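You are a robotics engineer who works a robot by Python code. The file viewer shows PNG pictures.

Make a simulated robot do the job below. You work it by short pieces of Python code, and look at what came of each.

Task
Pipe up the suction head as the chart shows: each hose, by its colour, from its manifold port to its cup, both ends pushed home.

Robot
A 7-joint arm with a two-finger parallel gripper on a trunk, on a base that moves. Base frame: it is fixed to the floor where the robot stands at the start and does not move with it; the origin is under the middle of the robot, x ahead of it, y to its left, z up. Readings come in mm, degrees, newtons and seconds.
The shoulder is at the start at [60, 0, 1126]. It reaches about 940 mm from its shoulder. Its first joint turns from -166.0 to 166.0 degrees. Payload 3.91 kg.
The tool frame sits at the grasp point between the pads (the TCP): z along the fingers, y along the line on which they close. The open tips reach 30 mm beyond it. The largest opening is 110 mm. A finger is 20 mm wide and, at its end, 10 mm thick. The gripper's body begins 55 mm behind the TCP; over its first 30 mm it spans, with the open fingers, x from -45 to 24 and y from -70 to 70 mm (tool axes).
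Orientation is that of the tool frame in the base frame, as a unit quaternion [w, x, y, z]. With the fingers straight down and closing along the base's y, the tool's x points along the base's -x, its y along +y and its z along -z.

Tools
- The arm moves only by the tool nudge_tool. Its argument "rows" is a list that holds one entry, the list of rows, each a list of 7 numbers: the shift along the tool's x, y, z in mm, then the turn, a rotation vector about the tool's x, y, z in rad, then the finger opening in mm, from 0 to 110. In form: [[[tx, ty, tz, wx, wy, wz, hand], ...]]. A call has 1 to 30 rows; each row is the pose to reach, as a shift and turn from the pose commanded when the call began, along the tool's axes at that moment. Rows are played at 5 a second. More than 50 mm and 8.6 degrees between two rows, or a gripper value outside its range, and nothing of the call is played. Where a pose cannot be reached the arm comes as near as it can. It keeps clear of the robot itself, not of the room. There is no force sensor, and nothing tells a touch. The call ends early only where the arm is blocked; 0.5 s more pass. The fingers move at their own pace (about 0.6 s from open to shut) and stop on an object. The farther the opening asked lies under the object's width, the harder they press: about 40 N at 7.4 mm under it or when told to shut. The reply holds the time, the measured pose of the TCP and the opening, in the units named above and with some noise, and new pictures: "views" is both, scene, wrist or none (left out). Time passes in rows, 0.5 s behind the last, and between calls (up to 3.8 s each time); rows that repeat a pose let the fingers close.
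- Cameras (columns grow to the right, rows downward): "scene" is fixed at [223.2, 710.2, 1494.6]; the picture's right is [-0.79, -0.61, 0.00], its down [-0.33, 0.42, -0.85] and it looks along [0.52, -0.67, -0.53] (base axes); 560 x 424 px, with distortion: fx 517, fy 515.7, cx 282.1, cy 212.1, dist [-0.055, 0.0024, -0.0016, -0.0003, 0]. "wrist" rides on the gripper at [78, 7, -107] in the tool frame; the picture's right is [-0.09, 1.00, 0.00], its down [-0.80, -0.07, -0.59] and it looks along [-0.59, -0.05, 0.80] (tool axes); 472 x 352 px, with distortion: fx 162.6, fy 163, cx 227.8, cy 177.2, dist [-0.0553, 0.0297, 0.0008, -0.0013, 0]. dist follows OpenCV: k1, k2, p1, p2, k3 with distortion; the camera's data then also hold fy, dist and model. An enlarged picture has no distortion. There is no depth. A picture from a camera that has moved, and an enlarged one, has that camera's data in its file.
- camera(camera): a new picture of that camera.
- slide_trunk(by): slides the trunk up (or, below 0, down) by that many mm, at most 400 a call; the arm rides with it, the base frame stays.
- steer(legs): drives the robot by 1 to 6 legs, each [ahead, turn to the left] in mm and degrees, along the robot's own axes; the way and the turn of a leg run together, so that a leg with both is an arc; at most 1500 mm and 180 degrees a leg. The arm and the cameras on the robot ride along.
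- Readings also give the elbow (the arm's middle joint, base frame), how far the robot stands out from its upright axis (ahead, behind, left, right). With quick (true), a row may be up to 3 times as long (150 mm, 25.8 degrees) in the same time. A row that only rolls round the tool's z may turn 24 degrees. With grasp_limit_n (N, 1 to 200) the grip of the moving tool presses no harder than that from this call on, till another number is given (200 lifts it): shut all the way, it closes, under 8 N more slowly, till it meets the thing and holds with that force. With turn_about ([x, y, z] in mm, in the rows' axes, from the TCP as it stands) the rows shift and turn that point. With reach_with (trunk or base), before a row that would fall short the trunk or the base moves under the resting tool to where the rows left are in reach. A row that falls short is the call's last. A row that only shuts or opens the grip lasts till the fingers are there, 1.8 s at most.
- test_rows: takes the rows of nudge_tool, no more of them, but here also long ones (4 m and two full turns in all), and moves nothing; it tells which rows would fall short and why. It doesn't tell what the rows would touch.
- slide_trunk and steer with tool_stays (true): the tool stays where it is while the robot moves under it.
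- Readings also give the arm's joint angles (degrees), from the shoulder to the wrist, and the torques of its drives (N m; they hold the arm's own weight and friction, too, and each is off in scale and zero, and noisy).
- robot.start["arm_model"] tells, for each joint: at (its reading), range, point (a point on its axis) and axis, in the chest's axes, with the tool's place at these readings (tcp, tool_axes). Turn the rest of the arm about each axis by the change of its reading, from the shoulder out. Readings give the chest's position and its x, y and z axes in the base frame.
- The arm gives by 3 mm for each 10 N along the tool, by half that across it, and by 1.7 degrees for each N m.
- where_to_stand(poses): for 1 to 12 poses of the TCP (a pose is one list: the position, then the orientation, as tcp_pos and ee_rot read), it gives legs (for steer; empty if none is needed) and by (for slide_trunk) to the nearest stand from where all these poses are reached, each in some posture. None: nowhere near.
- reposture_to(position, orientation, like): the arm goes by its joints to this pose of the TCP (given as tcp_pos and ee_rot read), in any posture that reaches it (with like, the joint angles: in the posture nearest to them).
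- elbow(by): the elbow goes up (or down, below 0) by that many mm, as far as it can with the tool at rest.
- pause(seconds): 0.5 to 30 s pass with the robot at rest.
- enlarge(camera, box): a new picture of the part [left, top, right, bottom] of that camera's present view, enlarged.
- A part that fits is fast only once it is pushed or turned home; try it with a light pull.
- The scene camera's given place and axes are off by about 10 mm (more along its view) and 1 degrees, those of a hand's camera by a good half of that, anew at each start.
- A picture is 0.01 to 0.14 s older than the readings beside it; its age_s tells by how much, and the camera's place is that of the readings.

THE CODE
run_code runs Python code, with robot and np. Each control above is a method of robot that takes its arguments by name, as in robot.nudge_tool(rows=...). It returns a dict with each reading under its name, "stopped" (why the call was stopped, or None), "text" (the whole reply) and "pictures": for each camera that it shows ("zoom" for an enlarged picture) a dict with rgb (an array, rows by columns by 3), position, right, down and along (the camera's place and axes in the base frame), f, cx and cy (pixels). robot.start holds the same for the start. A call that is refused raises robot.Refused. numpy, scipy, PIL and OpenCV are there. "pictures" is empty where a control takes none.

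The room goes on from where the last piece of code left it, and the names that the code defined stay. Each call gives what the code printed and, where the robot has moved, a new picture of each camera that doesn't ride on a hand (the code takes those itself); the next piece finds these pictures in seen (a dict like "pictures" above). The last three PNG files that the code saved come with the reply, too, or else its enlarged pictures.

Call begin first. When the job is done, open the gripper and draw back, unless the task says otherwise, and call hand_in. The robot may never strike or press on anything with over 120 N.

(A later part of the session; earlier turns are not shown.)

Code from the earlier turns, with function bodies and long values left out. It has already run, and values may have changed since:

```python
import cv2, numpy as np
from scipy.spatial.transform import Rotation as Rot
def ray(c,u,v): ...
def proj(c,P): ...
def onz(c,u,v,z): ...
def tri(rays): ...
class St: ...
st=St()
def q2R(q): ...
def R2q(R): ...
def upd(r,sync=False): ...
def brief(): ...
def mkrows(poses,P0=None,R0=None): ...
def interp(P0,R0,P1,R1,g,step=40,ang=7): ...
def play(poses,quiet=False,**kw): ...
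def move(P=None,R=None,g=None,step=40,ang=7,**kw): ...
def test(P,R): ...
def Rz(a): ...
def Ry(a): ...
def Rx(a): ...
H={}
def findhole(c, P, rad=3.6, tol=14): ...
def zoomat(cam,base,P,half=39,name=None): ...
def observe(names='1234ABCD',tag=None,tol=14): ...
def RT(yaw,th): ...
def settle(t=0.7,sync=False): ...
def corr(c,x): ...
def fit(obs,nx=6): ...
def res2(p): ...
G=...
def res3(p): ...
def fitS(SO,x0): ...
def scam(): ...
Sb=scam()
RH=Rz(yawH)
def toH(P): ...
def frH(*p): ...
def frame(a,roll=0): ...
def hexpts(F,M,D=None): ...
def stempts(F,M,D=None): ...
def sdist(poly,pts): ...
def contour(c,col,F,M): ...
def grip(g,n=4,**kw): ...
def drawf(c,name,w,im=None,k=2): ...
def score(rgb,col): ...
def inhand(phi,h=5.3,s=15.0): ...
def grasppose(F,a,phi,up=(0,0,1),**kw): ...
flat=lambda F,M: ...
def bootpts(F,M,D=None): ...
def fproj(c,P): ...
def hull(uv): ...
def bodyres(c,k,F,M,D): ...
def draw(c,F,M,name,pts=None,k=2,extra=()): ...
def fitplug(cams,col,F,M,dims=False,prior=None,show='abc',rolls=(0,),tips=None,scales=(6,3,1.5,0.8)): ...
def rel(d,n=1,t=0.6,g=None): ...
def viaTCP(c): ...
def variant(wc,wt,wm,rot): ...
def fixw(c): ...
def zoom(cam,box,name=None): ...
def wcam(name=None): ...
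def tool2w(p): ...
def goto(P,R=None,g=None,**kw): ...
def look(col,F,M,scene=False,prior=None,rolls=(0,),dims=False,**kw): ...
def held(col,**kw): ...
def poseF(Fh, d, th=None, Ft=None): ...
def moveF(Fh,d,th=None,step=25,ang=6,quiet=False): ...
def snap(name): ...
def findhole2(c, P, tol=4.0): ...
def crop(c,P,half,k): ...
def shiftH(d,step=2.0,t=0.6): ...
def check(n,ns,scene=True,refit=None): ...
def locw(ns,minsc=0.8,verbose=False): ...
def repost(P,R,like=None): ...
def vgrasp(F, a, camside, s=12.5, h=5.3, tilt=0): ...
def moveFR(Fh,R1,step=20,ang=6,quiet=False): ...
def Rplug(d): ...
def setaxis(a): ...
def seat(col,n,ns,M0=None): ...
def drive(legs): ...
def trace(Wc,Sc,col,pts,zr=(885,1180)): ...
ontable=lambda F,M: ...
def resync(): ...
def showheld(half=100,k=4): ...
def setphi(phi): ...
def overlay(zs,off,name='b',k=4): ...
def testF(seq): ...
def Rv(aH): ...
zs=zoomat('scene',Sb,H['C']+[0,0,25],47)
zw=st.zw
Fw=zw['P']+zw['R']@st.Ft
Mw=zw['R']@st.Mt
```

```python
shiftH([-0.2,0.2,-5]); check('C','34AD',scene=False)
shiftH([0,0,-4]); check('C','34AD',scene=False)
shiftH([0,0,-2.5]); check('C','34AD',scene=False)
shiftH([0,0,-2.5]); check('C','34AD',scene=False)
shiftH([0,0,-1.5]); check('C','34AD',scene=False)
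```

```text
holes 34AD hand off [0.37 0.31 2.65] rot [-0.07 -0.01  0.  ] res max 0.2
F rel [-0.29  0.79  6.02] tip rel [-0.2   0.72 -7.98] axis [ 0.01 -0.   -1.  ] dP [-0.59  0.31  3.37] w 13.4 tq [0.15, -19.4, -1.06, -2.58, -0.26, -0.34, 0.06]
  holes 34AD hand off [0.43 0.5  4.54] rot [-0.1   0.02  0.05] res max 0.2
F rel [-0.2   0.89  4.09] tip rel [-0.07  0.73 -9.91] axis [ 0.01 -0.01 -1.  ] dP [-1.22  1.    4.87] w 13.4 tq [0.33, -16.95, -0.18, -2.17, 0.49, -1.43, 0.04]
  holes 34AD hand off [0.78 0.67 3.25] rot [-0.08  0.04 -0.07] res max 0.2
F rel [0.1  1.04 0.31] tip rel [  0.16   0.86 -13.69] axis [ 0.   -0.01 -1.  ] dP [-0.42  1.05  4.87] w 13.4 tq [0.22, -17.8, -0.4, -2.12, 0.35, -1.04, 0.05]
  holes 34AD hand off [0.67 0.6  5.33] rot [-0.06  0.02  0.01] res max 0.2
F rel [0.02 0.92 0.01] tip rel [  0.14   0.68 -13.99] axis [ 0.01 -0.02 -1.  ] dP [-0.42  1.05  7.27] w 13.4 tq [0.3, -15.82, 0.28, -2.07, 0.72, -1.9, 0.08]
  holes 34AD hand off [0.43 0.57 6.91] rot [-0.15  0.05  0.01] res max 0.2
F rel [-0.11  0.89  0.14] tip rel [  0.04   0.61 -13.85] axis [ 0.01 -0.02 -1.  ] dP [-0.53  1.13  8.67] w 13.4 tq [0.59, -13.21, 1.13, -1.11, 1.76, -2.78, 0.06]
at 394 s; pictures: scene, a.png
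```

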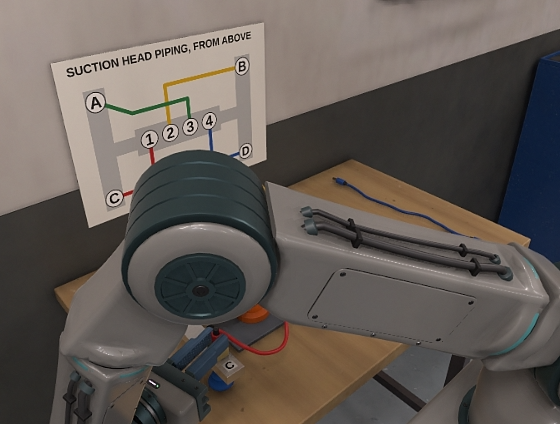

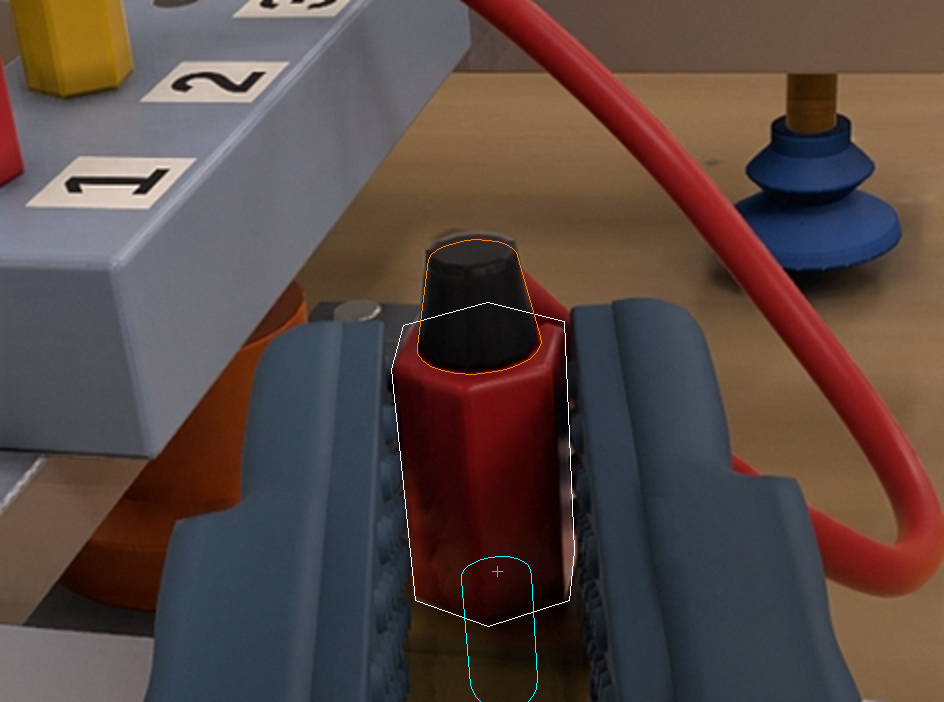

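```python
shiftH([0,0,5.7+2.7]); check('C','34AD',scene=False)
shiftH([0,0,-2.7]); 
grip(26,4); move(st.cP-st.cR[:,2]*28+[0,0,4],step=10); settle(0.5)
seat('red','C','34AD'); st.cP=st.cP+0.7*st.off
move(st.cP-st.cR[:,2]*20+[0,0,90],step=25)
move(frH(-60,140,190),RT(-60,0)); settle(0.5)
W=wcam('b')
```

```text
holes 34AD hand off [ 0.47  0.2  -0.61] rot [-0.08  0.09  0.07] res max 0.1
F rel [-0.23  0.78  0.45] tip rel [ -0.23   0.81 -13.55] axis [ 0.  0. -1.] dP [-0.35  0.65  0.97] w 13.4 tq [0.37, -23.14, -2.48, -2.12, -0.8, 1.57, 0.0]
t 398.2 P [609.1 409.  973.2] dP [ 1.38 -0.6   0.07] dR [-0.22 -0.12 -0.02] w 25.7 J [-58.6, 59.4, -6.8, 100.3, -49.8, 99.1, -19.3] stop None
t 399.3 P [605.8 435.7 977. ] dP [ 0.43 -1.8  -0.13] dR [-0.23 -0.01 -0.13] w 25.7 J [-60.1, 60.1, -5.9, 96.8, -48.5, 102.2, -20.7] stop None
  holes 34AD hand off [ 1.04 -0.29  0.31] rot [-0.05 -0.    0.05] res max 0.2
fit cost 841.9 med 0.68 F [610.5  383.98 962.17] H [-84.99 125.08  -5.85] axis [-0.    0.01 -1.  ] corner [-0.84  0.54  0.01] {}
gap C 0.14538788419827142
t 401.0 P [ 602.3  458.3 1068.4] dP [-2.06  1.2   1.05] dR [-0.17  0.05 -0.08] w 25.7 J [-67.8, 50.8, -14.2, 97.7, -46.8, 105.1, -30.9] stop None
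t 406.2 P [ 636.5  394.7 1158.4] dP [-1.23  0.45  0.37] dR [0.16 0.04 0.16] w 25.7 J [-69.4, 14.1, -49.0, 108.1, 12.0, 62.9, 66.0] stop None
at 407 s; pictures: scene, a.png, b.png
```

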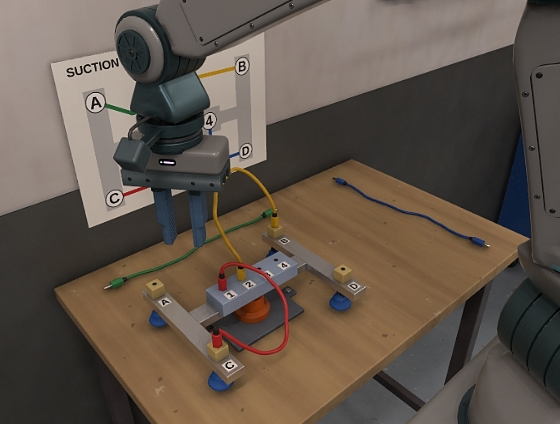

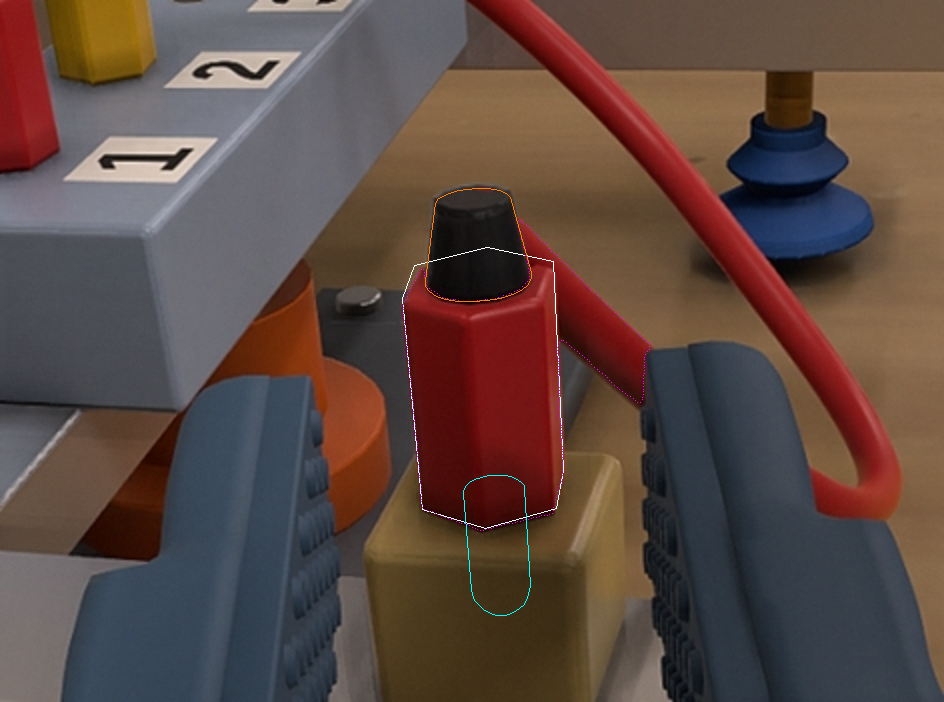

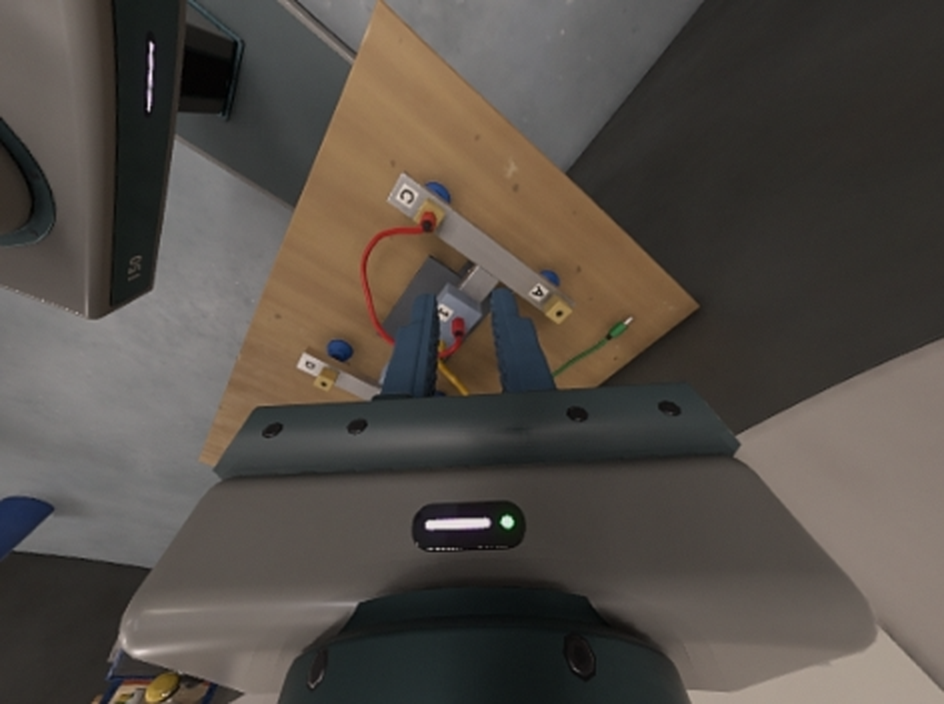

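```python
print(toH(onz(W,309,164,887)))
move(frH(60,60,230),RT(-10,10)); settle(0.5); W=wcam('a'); Sb2=scam()
Pl=onz(Sb,115,283,887); Pr=onz(Sb,269,213,887); print(toH(Pl),toH(Pr))
za=zoomat('scene',Sb,Pl,47); zb=zoomat('wrist',W,Pl,39)
a=RH@np.array([0,1.,0])
Fg1,Mg1=fitplug([za,zb],'green',Pl+10*a,frame(a,30),prior=ontable,show='bc'); print(Mg1[:,2]@RH)
za=zoomat('scene',Sb,Pr,47)
Fg2,Mg2=fitplug([za],'green',Pr-10*a,frame(-a,30),prior=ontable,show=''); print(Mg2[:,2]@RH)
```

```text
[218.02 139.14 -81.03]
t 408.9 P [ 741.8  294.  1198.4] dP [ 0.08 -0.32  0.37] dR [-0.16 -0.01 -0.04] w 25.7 J [-46.5, 19.3, -41.7, 94.0, 12.9, 61.8, 2.7] stop None
[220.31 140.37 -81.03] [ 217.86 -221.69  -81.03]
fit cost 139.9 med 0.4 F [913.35 353.69 887.19] H [218.45 148.74 -80.84] axis [0.18 0.98 0.  ] corner [-0.81  0.15  0.57] {}
[0.01 1.   0.  ]
fit cost 121.0 med 0.32 F [846.24 -19.48 887.2 ] H [ 218.29 -230.42  -80.83] axis [-0.16 -0.99 -0.  ] corner [ 0.89 -0.15  0.43] {}
[ 0.01 -1.   -0.  ]
at 409 s; pictures: scene, a.png, b.png, c.png
```

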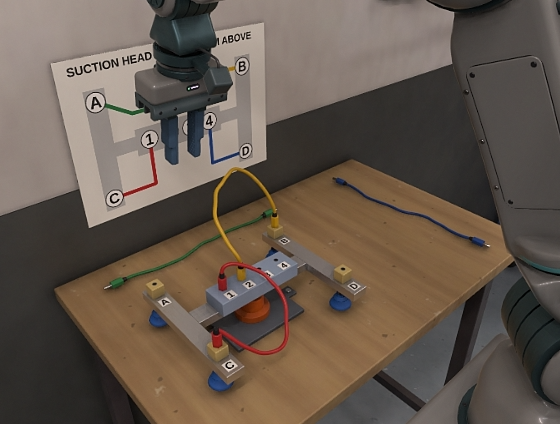

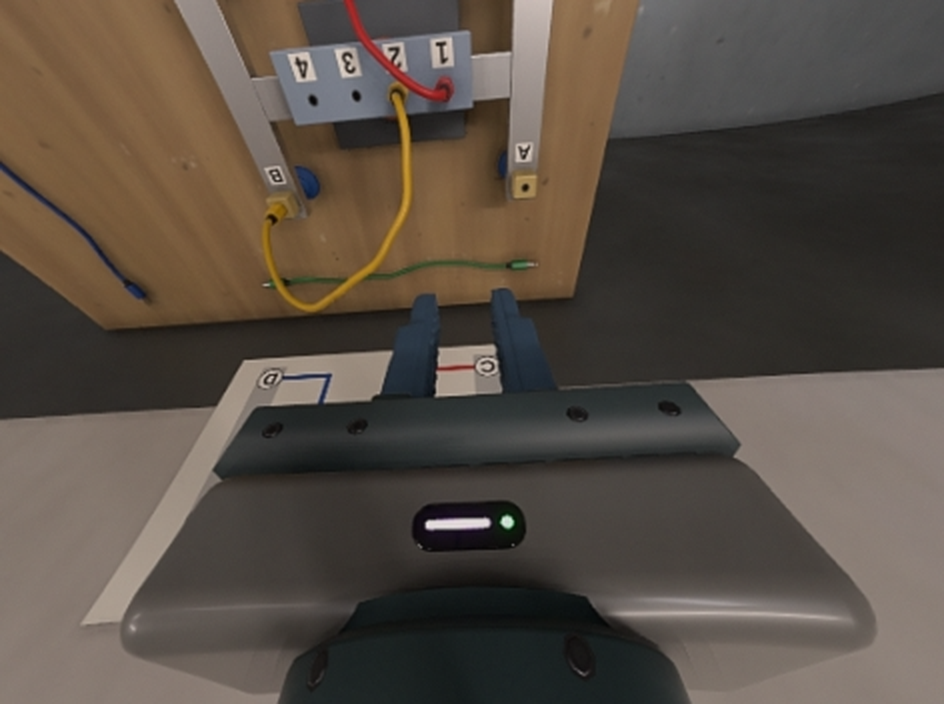

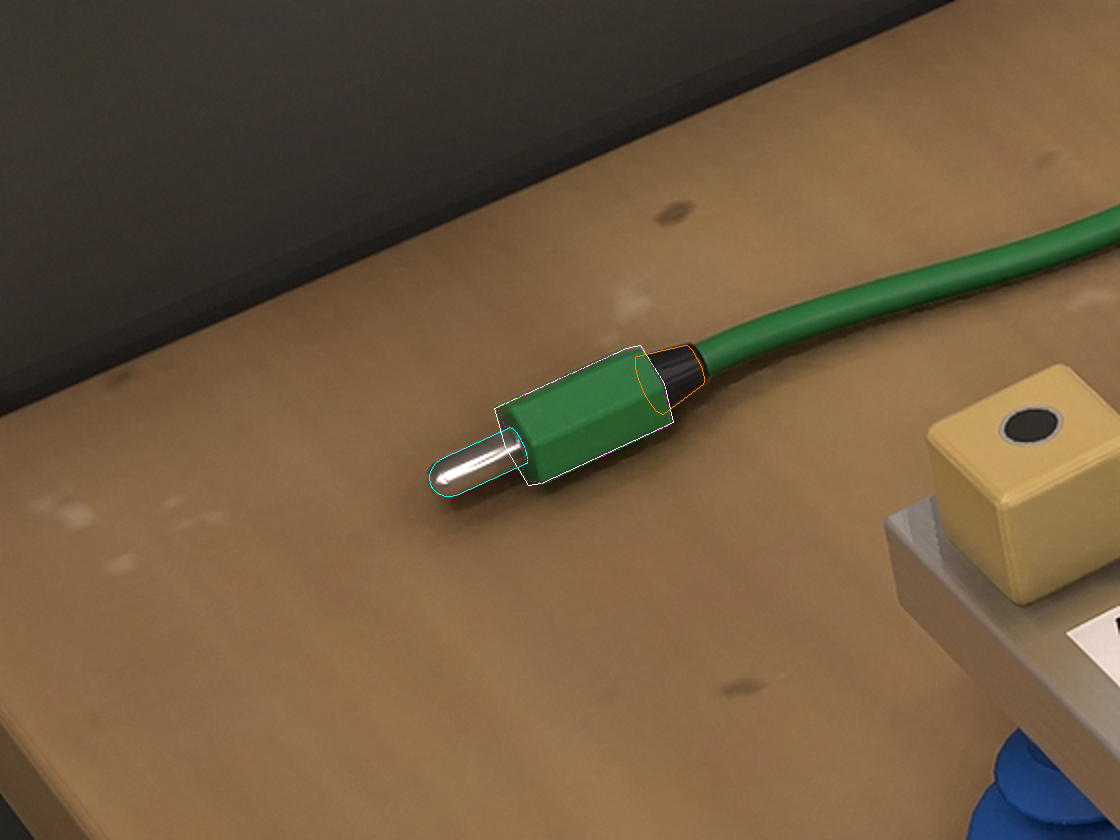

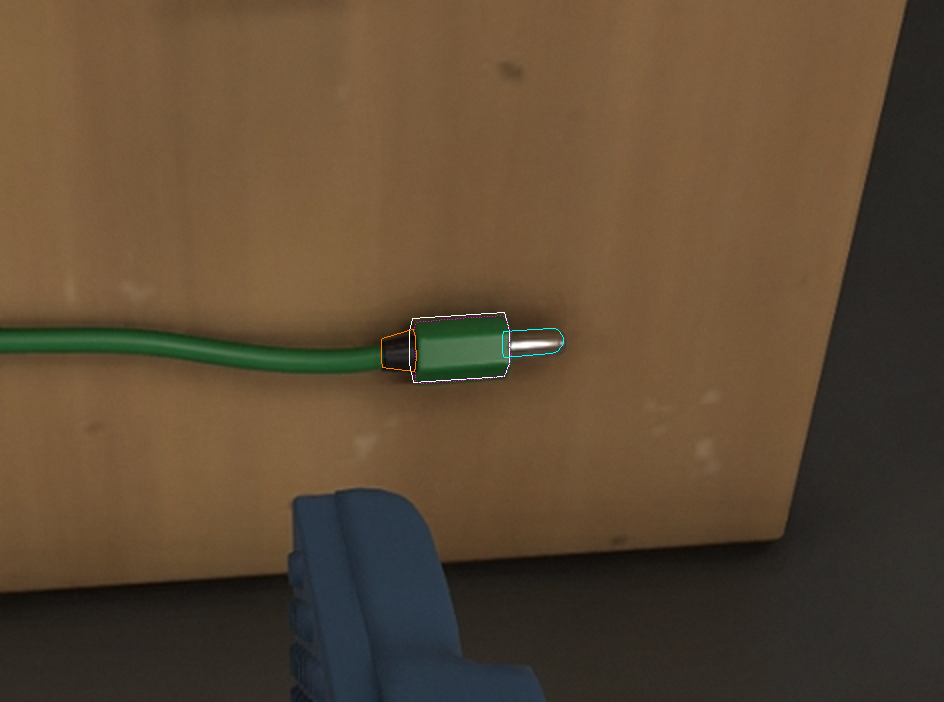

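```python
def leaned(F,a,lean,s=12.5,h=3.0):
    P,R=vgrasp(F,a,1,s=s,h=h); Q=Rot.from_rotvec(np.radians(lean)*a/np.linalg.norm(a)).as_matrix()
    return F+Q@(P-F),Q@R
Pg,Rg=leaned(Fg2,Mg2[:,2],9); print('tool z in head frame',Rg[:,2]@RH)
for p in ([24,70,-55],[24,-70,-55],[-45,70,-85],[-45,-70,-85]): print(toH(Pg+Rg@p))
```

```text
tool z in head frame [ 0.16  0.   -0.99]
[ 136.5  -243.12  -10.79]
[ 274.76 -241.1    11.11]
[ 130.8  -174.2    18.85]
[ 269.06 -172.18   40.75]
at 409 s; pictures: none, as the robot has not moved
```

```python
move(frH(60,-200,250),RT(30,0),quiet=True)
move(Pg-Rg[:,2]*200,Rg,g=23); print(toH(st.r['elbow']))
goto(Pg-Rg[:,2]*25,Rg,step=22)
Fg,Mg=look('green',Fg2,Mg2,prior=ontable); W=wcam('b')
```

```text
t 413.3 P [ 813.2   -1.6 1111. ] dP [-0.03 -0.19 -0.41] dR [0.06 0.04 0.3 ] w 22.5 J [3.0, 41.0, -22.1, 70.0, 19.4, 63.7, -117.2] stop None
[-164.1   -88.62  420.87]
t 415.8 P [840.5  -5.2 939.2] dP [0.26 0.63 0.64] dR [-0.02 -0.03  0.13] w 22.5 J [4.2, 56.1, -19.4, 70.8, 24.8, 48.2, -120.2] stop None
fit cost 286.4 med 0.76 F [845.14 -20.69 887.19] H [ 217.41 -231.8   -80.84] axis [-0.18 -0.98  0.  ] corner [ 0.81 -0.15  0.57] {}
 in tool [13.88  1.   51.86] axis [ 1.    0.02 -0.  ] phi -0.2
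at 416 s; pictures: scene, a.png, b.png
```

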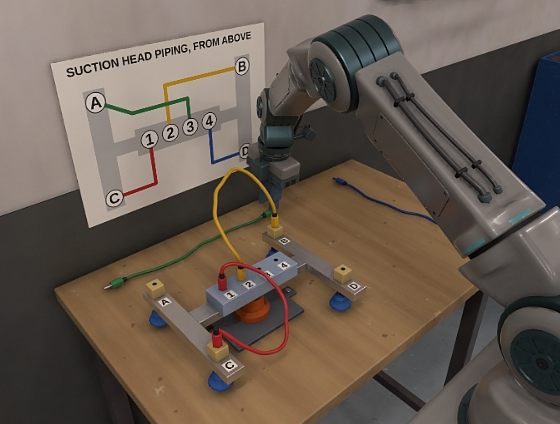

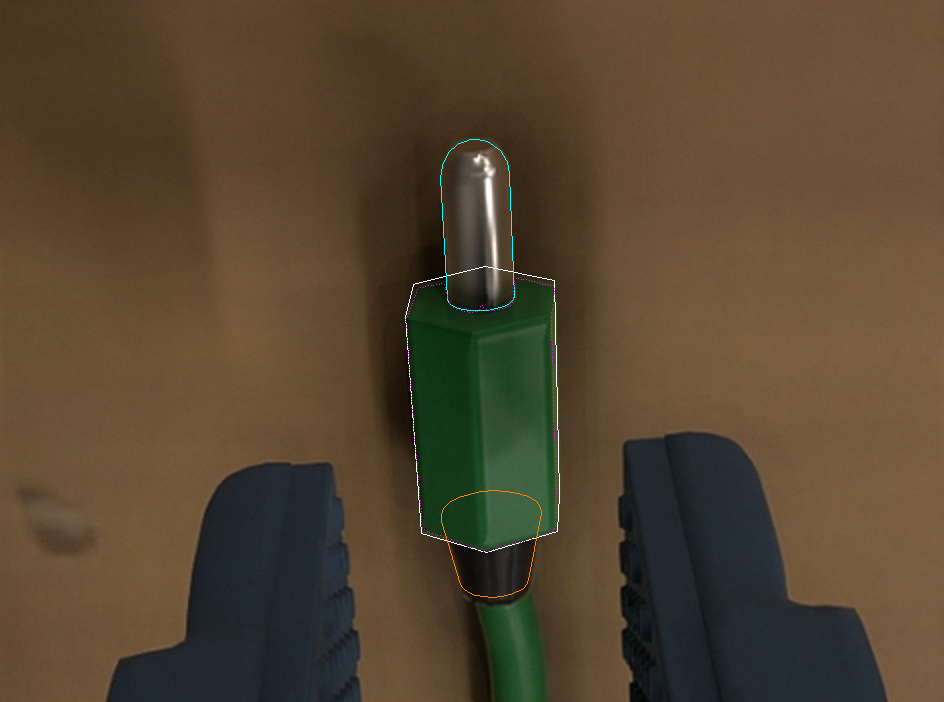

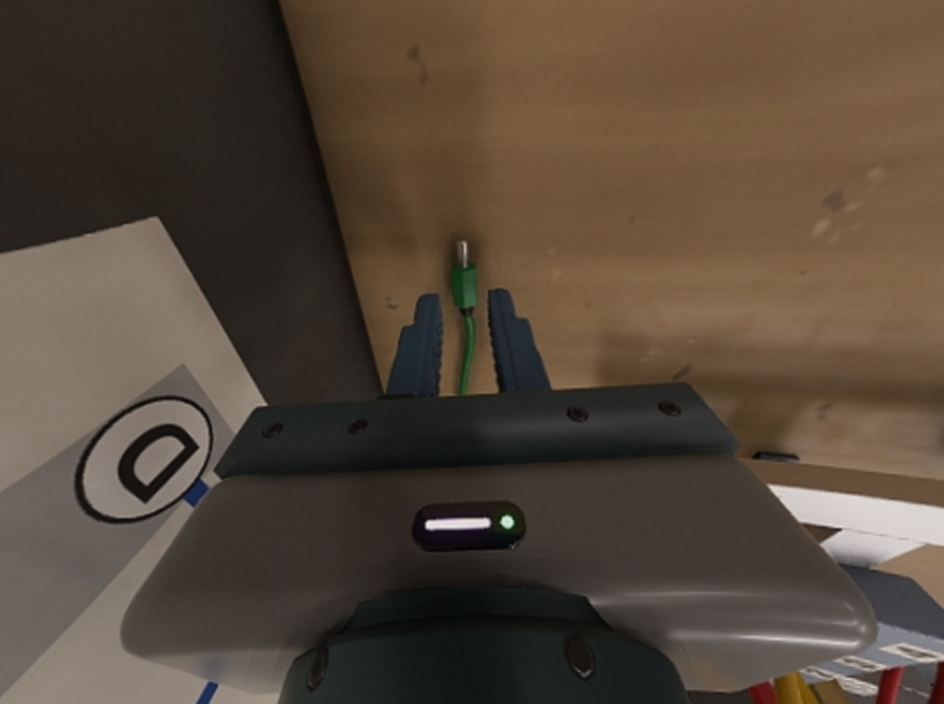

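```python
Pg,Rg=leaned(Fg,Mg[:,2],9,h=3.3)
goto(Pg,Rg,step=8); grip(16,2,quiet=True); grip(0,4)
move(st.cP+[0,0,2],quiet=True)
Fg=frH(150,-412,-80.7); ag=RH@np.array([0.0,-1,0]); P2,R2=vgrasp(Fg,ag,1,h=3.3)
move(P2+[0,0,2],R2,step=15,ang=4); move(P2,quiet=True)
grip(28,3); move(st.cP+[0,0,60],step=30)
Pg,Rg=grasppose(Fg,ag,50,s=17)
move(Pg+[0,0,60],Rg); goto(Pg+[0,0,18],Rg)
Mg=frame(ag,30)
Fg,Mg=look('green',Fg,Mg,prior=ontable,rolls=(0,20,40)); print(toH(st.r['elbow']))
```

```text
t 417.5 P [843.1  -7.6 915. ] dP [-0.2   0.03  1.44] dR [0.   0.04 0.35] w 22.5 J [4.7, 58.9, -18.8, 69.7, 25.1, 46.6, -119.4] stop None
t 419.2 P [844.3  -7.4 914. ] dP [1.   0.23 0.44] dR [0.   0.04 0.35] w 13.5 J [4.7, 58.9, -18.8, 69.6, 25.1, 46.6, -119.4] stop None
t 422.7 P [ 750.3 -173.6  917.2] dP [1.12 0.25 1.17] dR [-0.23  0.1   0.03] w 13.5 J [21.4, 65.3, -20.3, 55.3, 20.7, 62.3, -129.7] stop None
t 424.2 P [ 750.7 -174.1  914.4] dP [ 1.52 -0.25  0.37] dR [-0.23  0.1   0.03] w 28.6 J [21.4, 65.5, -20.3, 55.3, 20.7, 62.1, -129.7] stop None
t 425.2 P [ 750.4 -173.   975.3] dP [1.22 0.85 1.27] dR [-0.23  0.1   0.03] w 28.6 J [21.5, 60.8, -20.4, 54.5, 19.1, 67.4, -128.8] stop None
t 427.2 P [ 753.7 -153.7  969.8] dP [ 0.8  -0.57  0.83] dR [ 0.13 -0.1   0.01] w 28.6 J [-14.0, 68.8, -55.0, 78.3, 0.9, 35.9, -98.9] stop None
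t 428.5 P [ 753.4 -153.1  927.3] dP [0.5  0.03 0.33] dR [0.04 0.02 0.04] w 28.6 J [-13.5, 72.9, -53.6, 77.6, 1.2, 33.8, -96.0] stop None
fit cost 133.4 med 0.5 F [ 746.14 -186.2   887.2 ] H [ 149.19 -412.19  -80.83] axis [-0.2  -0.98  0.  ] corner [ 0.82 -0.17  0.55] {}
 in tool [-8.66  0.95 51.43] axis [0.65 0.03 0.76] phi 49.8
[-73.9    0.4  248.57]
at 428 s; pictures: scene, a.png
```

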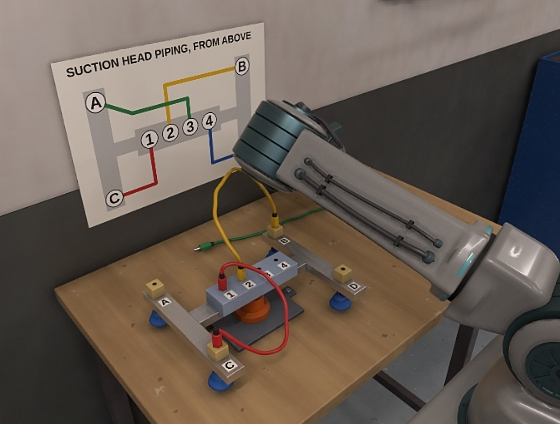

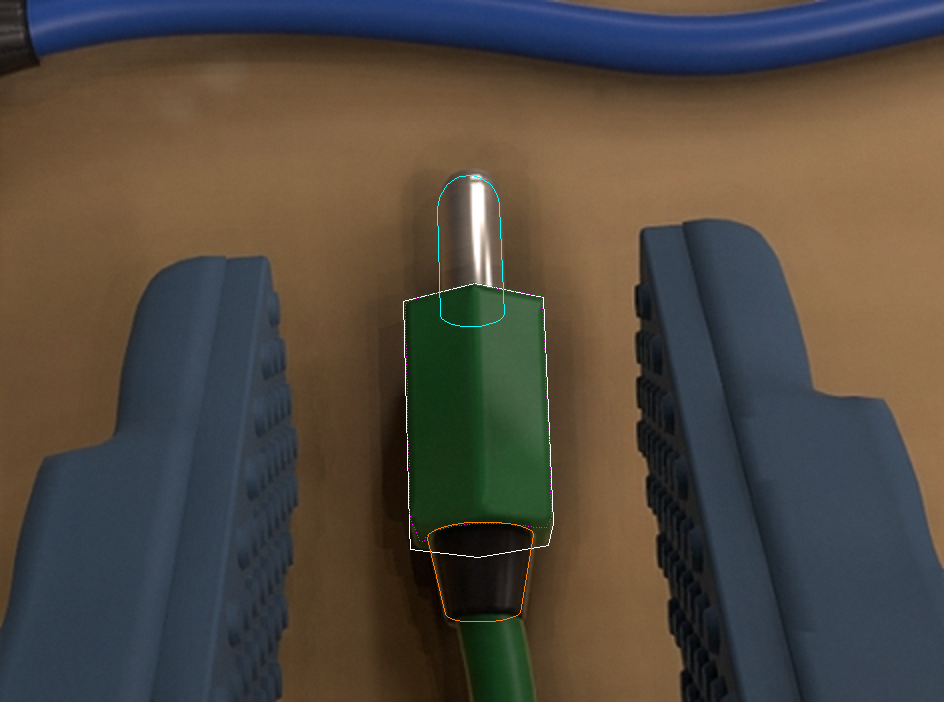

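```python
r=robot.elbow(by=70); upd(r); settle(0.5); brief(); print(toH(st.r['elbow']))
Fg,Mg=look('green',Fg,Mg,prior=ontable)
Pg,Rg=grasppose(Fg,Mg[:,2],50,s=16.5,h=5.2)
goto(Pg,Rg,step=6,g=24); print(toH(st.r['elbow']))
Fg,Mg=look('green',Fg,Mg,prior=ontable); Ft0,Mt0=st.Ft.copy(),st.Mt.copy()
```

```text
t 430.6 P [ 753.5 -153.1  927.3] dP [0.6  0.03 0.33] dR [0.04 0.02 0.04] w 28.6 J [4.6, 60.7, -18.5, 77.6, -51.1, 43.5, -63.5] stop None
[-95.17 -95.66 311.07]
fit cost 138.2 med 0.47 F [ 746.1  -186.22  887.19] H [ 149.15 -412.22  -80.83] axis [-0.2  -0.98  0.  ] corner [ 0.82 -0.17  0.55] {}
 in tool [-8.65  0.97 51.46] axis [0.64 0.03 0.76] phi 49.9
t 432.4 P [ 752.8 -153.8  909.6] dP [0.02 0.05 0.66] dR [ 0.07 -0.06  0.41] w 23.7 J [4.9, 63.1, -18.5, 75.9, -50.5, 44.0, -62.4] stop None
[-88.69 -97.85 297.17]
fit cost 241.2 med 0.57 F [ 746.62 -184.93  887.19] H [ 149.43 -410.86  -80.83] axis [-0.2  -0.98 -0.  ] corner [ 0.84 -0.17  0.52] {}
 in tool [ 3.79 -0.09 38.24] axis [0.64 0.01 0.77] phi 49.9
at 432 s; pictures: scene, a.png
```

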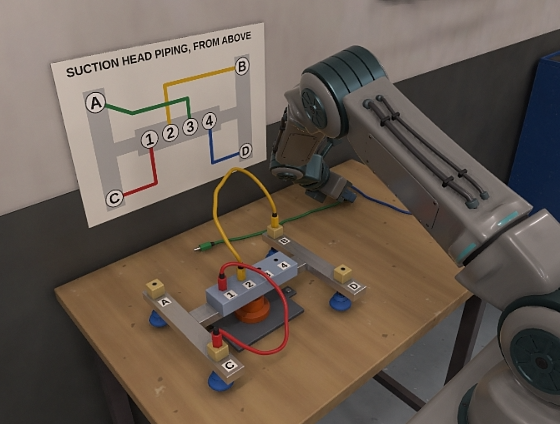

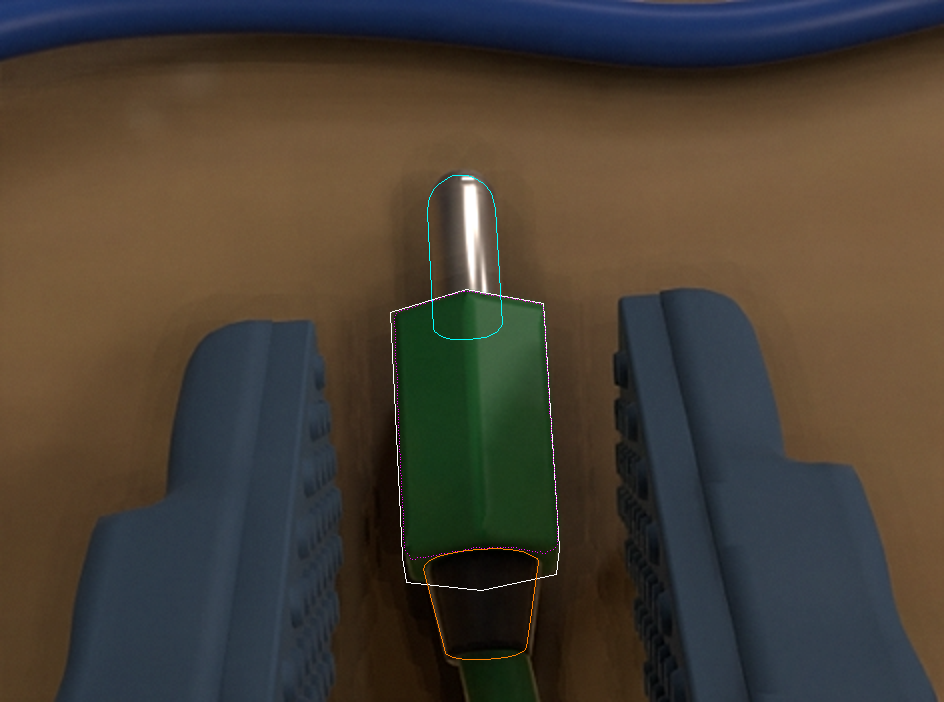

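```python
move(st.cP-1.4*Mg[:,2],quiet=True); settle(0.5)
Fg,Mg=look('green',Fg,Mg,prior=ontable); Ft0,Mt0=st.Ft.copy(),st.Mt.copy()
grip(15,2,quiet=True); grip(0,4)
st.Ft,st.Mt=Ft0.copy(),Mt0.copy(); st.Ft[1]=0; setphi(49)
shiftH([0,3,12],step=6,t=0.5)
moveFR([150,-425,60],st.cR,step=20)
moveFR([110,-430,220],RT(75,-20),step=20); snap('c')
seq=[([30,-300,240],RT(65,10)),([-20,-240,250],Rplug(60))]
print(testF(seq))
for F_,R_ in seq: moveFR(F_,R_)
settle(1.5); showheld(130,4); print(toH(st.r['elbow']))
```

```text
fit cost 257.0 med 0.71 F [ 746.7  -185.05  887.19] H [ 149.54 -410.95  -80.84] axis [-0.2  -0.98 -0.  ] corner [ 0.81 -0.17  0.56] {}
 in tool [ 4.72 -0.18 39.39] axis [0.64 0.   0.77] phi 49.9
t 435.0 P [ 753.4 -152.8  909.4] dP [ 0.34 -0.32  0.46] dR [0.01 0.02 0.38] w 13.0 J [4.8, 63.1, -18.5, 75.9, -50.5, 44.2, -62.3] stop None
t 438.8 P [ 752.7 -167.2 1052.1] dP [ 1.31 -0.78  2.37] dR [0.15 0.   0.37] w 12.6 J [7.5, 49.6, -16.2, 75.5, -47.6, 51.9, -75.7] stop None
t 441.3 P [ 710.1 -180.5 1224.1] dP [ 1.04 -0.99  0.67] dR [-0.13 -0.06  0.08] w 12.6 J [27.6, 40.5, 0.6, 51.3, -19.2, 80.9, -110.0] stop None
every row is in reach
t 444.9 P [ 648.1  -58.  1247.8] dP [ 0.39 -1.29  0.16] dR [-0.09 -0.26  0.06] w 12.7 J [36.8, 23.6, 8.0, 74.2, 6.6, 84.7, -104.8] stop None
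t 446.9 P [ 596.8   -5.3 1253.1] dP [ 1.16 -1.43  2.24] dR [ 0.22 -0.24  0.22] w 12.7 J [50.7, 13.7, 8.9, 95.8, 38.6, 82.5, -110.8] stop None
[-354.97 -153.94  515.77]
at 451 s; pictures: scene, c.png, a.png, b.png
```

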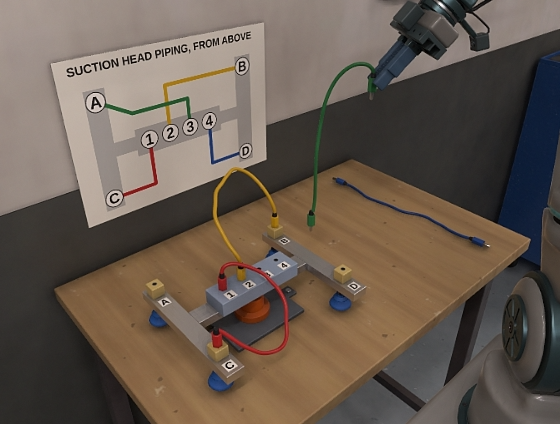

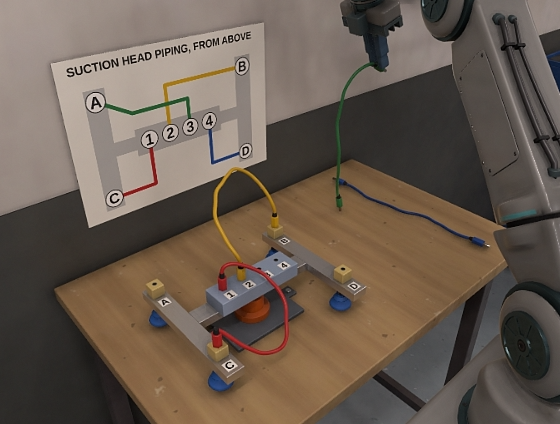

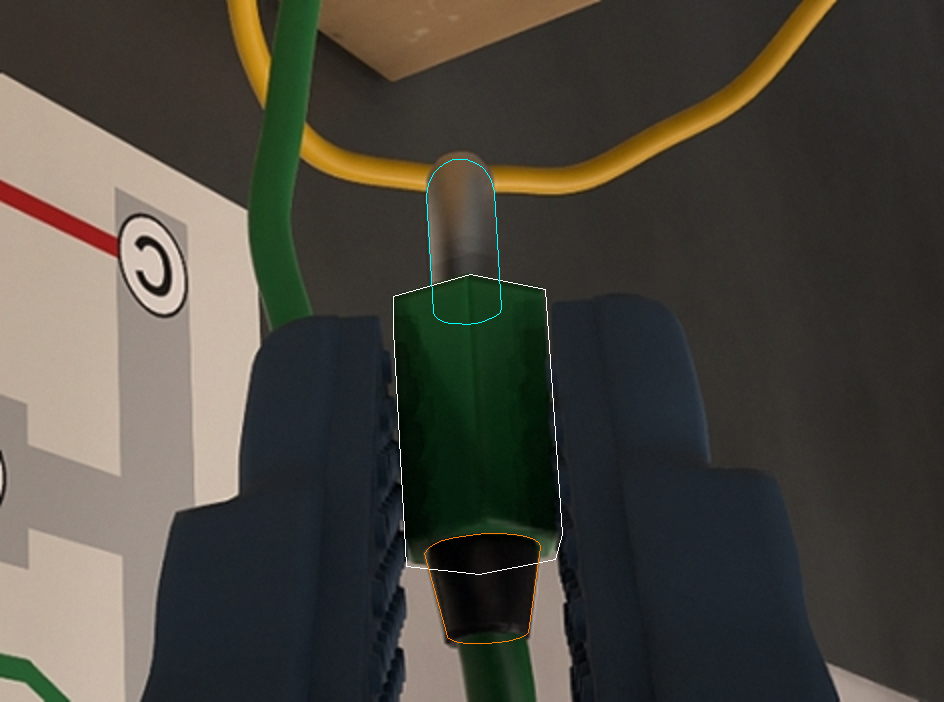

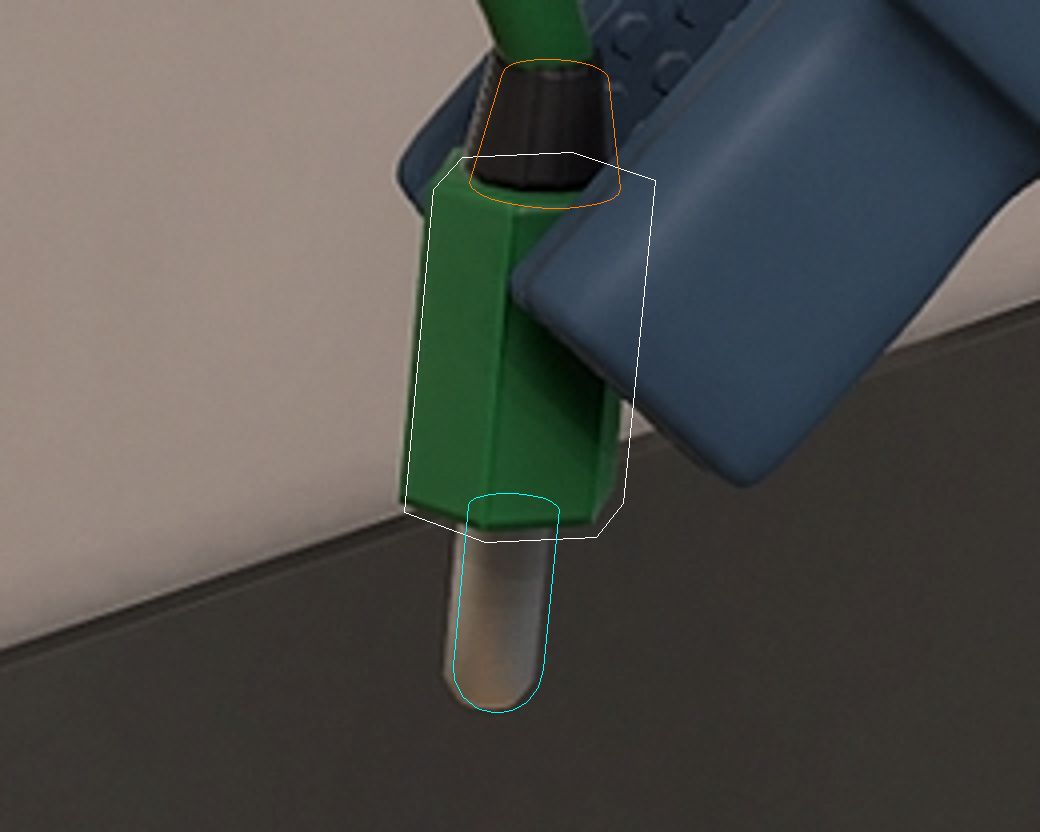

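```python
st.Ft=np.array([5.0,0,38.9])
seq=[([0,-220,380],Rplug(55)),([70,20,380],Rplug(50)),([70,20,260],Rplug(50))]
print(testF(seq))
for F_,R_ in seq: moveFR(F_,R_,step=18)
settle(2.5); W=wcam('a'); print(toH(st.r['elbow']))
```

```text
every row is in reach
t 457.4 P [ 618.2   14.6 1382.2] dP [0.4  0.62 1.53] dR [0.06 0.07 0.28] w 12.8 J [47.5, 10.5, 9.4, 78.6, 39.2, 92.8, -91.5] stop None
t 460.9 P [ 725.4  240.3 1381.9] dP [-2.4   1.05  1.23] dR [-0.13 -0.27  0.15] w 12.9 J [26.5, 3.7, 21.9, 87.2, 33.9, 66.7, -62.1] stop None
t 463.1 P [ 727.4  239.3 1261.5] dP [-0.4   0.05  0.83] dR [-0.16 -0.33  0.28] w 12.9 J [26.3, 5.4, 21.7, 105.1, 40.5, 51.2, -75.8] stop None
[-370.95  -77.26  534.37]
at 467 s; pictures: scene, a.png
```

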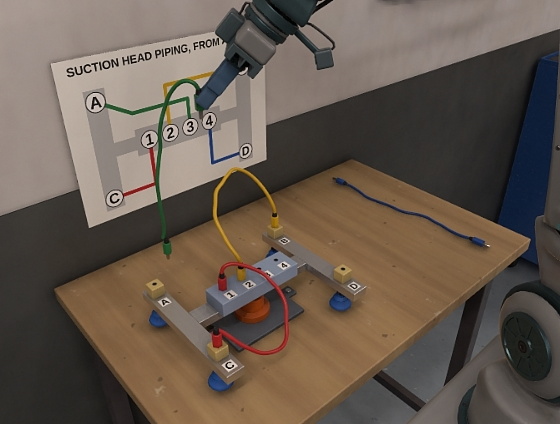

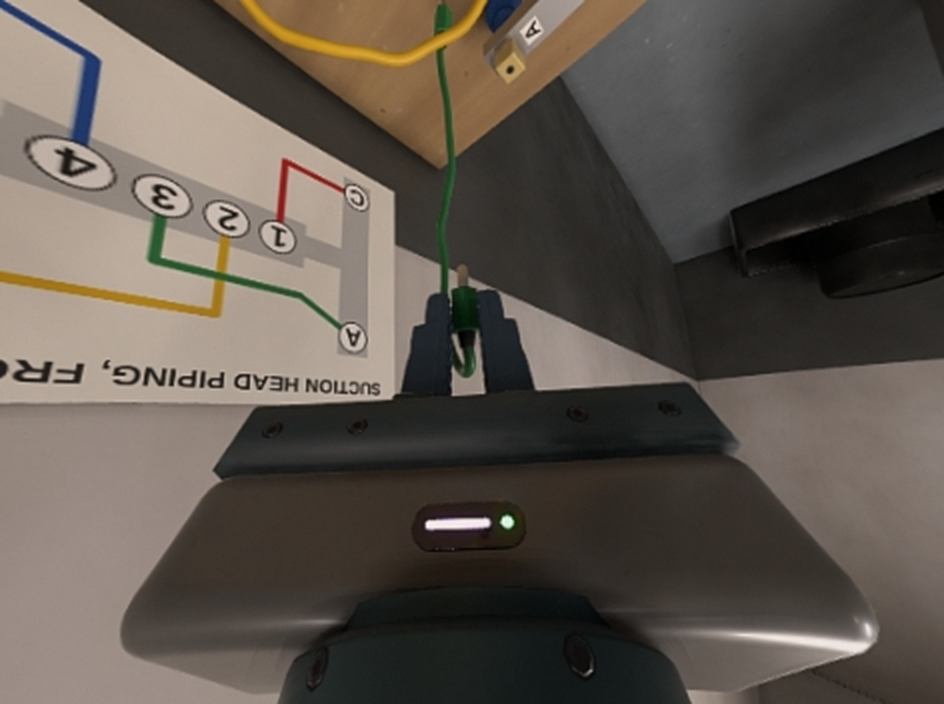

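```python
P,e=tri([ray(Sb,167,249),ray(W,221.5,9)]); print(toH(P),e)
moveFR([85,40,185],Rplug(50),step=12); settle(1); snap('a')
moveFR([50,15,150],Rplug(50),step=10); settle(0.5); snap('b')
moveFR([5,-15,120],Rplug(52),step=10); settle(0.7); W=wcam('c')
```

```text
[115.53  62.76   3.04] [19.8, 19.8]
t 472.9 P [ 746.9  256.1 1185.5] dP [ 0.81 -0.19 -0.17] dR [-0.09 -0.19  0.34] w 12.8 J [27.7, 12.1, 27.9, 110.9, 42.8, 38.7, -81.0] stop None
t 475.9 P [ 706.6  237.9 1150.5] dP [-0.63  0.04 -0.17] dR [-0.21 -0.19  0.26] w 12.8 J [32.9, 10.0, 28.4, 120.0, 51.1, 37.1, -93.8] stop None
t 479.6 P [ 659.1  215.4 1119.8] dP [ 0.96 -0.3  -0.87] dR [ 0.15 -0.04 -0.02] w 12.8 J [38.5, 8.3, 27.1, 128.1, 57.5, 39.5, -108.0] stop None
at 481 s; pictures: scene, a.png, b.png, c.png
```

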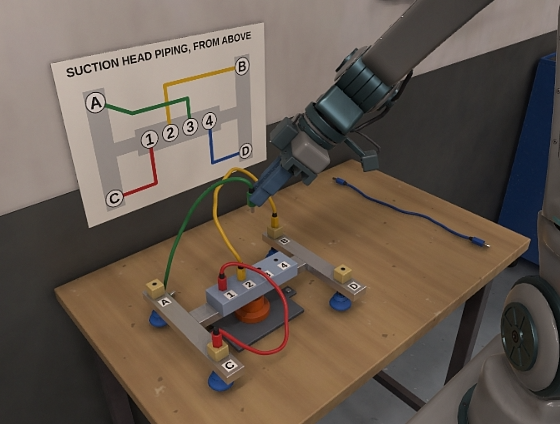

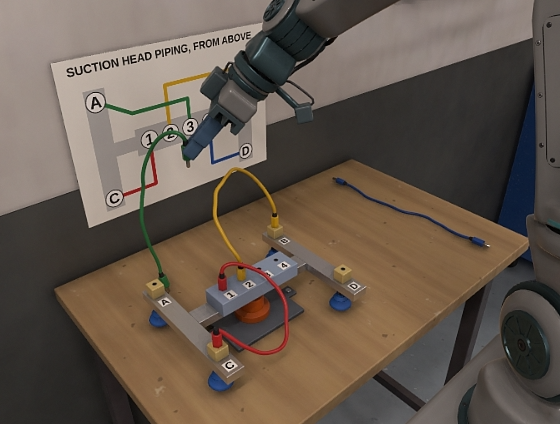

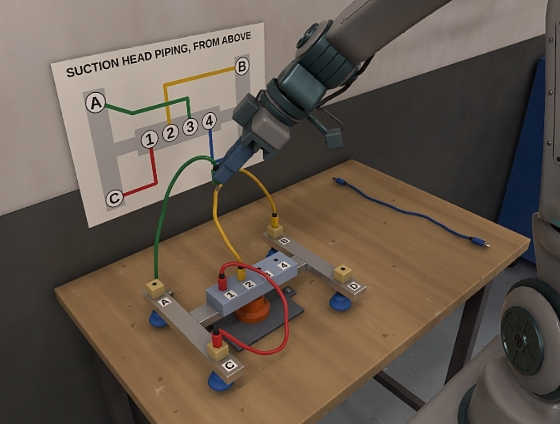

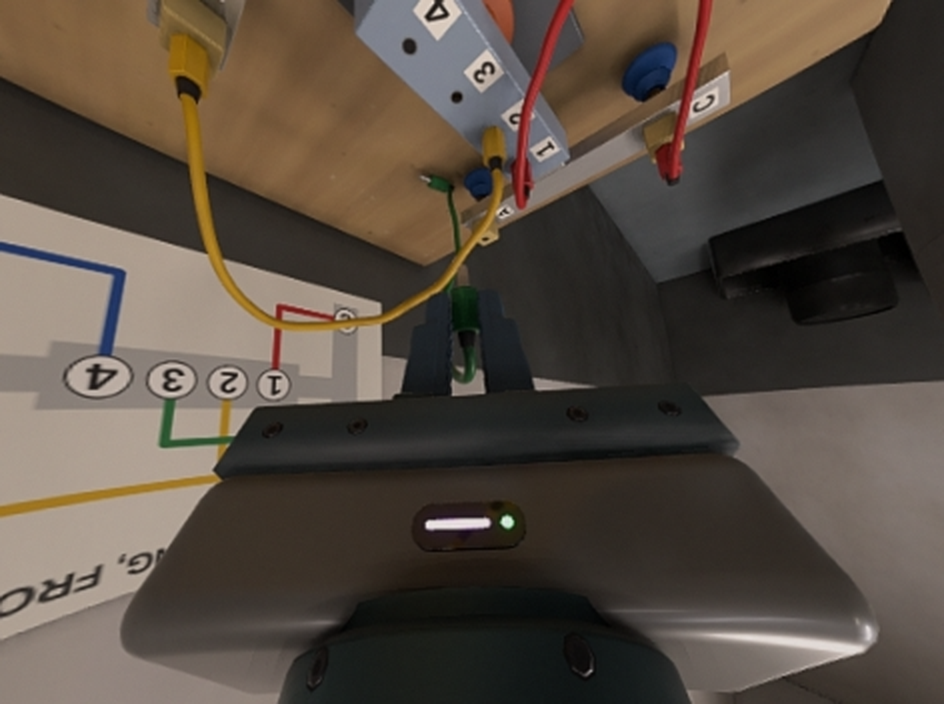

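```python
print(toH(onz(W,218,91,887)))
moveFR([0,-18,70],Rplug(52),step=10); snap('c')
moveFR([0,-18,40],Rplug(52),step=8); settle(0.7)
fx=locw('34AC'); st.cP=st.cP+st.off
moveFR([0,-18,20],Rplug(52),step=8); settle(0.7)
check('3','34A'); W=wcam('c')
```

```text
[120.87  92.55 -81.03]
t 482.2 P [ 650.7  213.7 1071.5] dP [-1.99  0.07  0.83] dR [ 0.15 -0.04 -0.02] w 12.8 J [39.3, 14.1, 28.0, 132.0, 64.9, 33.5, -119.7] stop None
t 484.1 P [ 653.3  214.  1040.8] dP [0.61 0.37 0.13] dR [ 0.32 -0.09 -0.09] w 12.8 J [39.7, 18.9, 29.0, 133.1, 70.2, 29.6, -127.6] stop None
  holes 34 hand off [ 0.23 -0.73  0.57] rot [ 0.01 -0.   -0.  ] res max 0.0
t 486.3 P [ 653.7  215.1 1020.5] dP [ 1.01  1.47 -0.17] dR [ 0.28  0.01 -0.08] w 12.8 J [40.3, 22.3, 30.0, 133.9, 74.8, 26.9, -133.9] stop None
  holes 34 hand off [-0.27  0.54 -0.06] rot [-0.07  0.01  0.06] res max 0.1
F rel [-0.19  0.58 19.99] tip rel [-0.18  0.6   5.99] axis [ 0.  0. -1.] dP [ 0.74  1.62 -0.17] w 12.7 tq [-0.73, -12.82, 1.4, -4.55, 0.23, 0.33, 0.02]
at 487 s; pictures: scene, a.png, b.png, c.png
```

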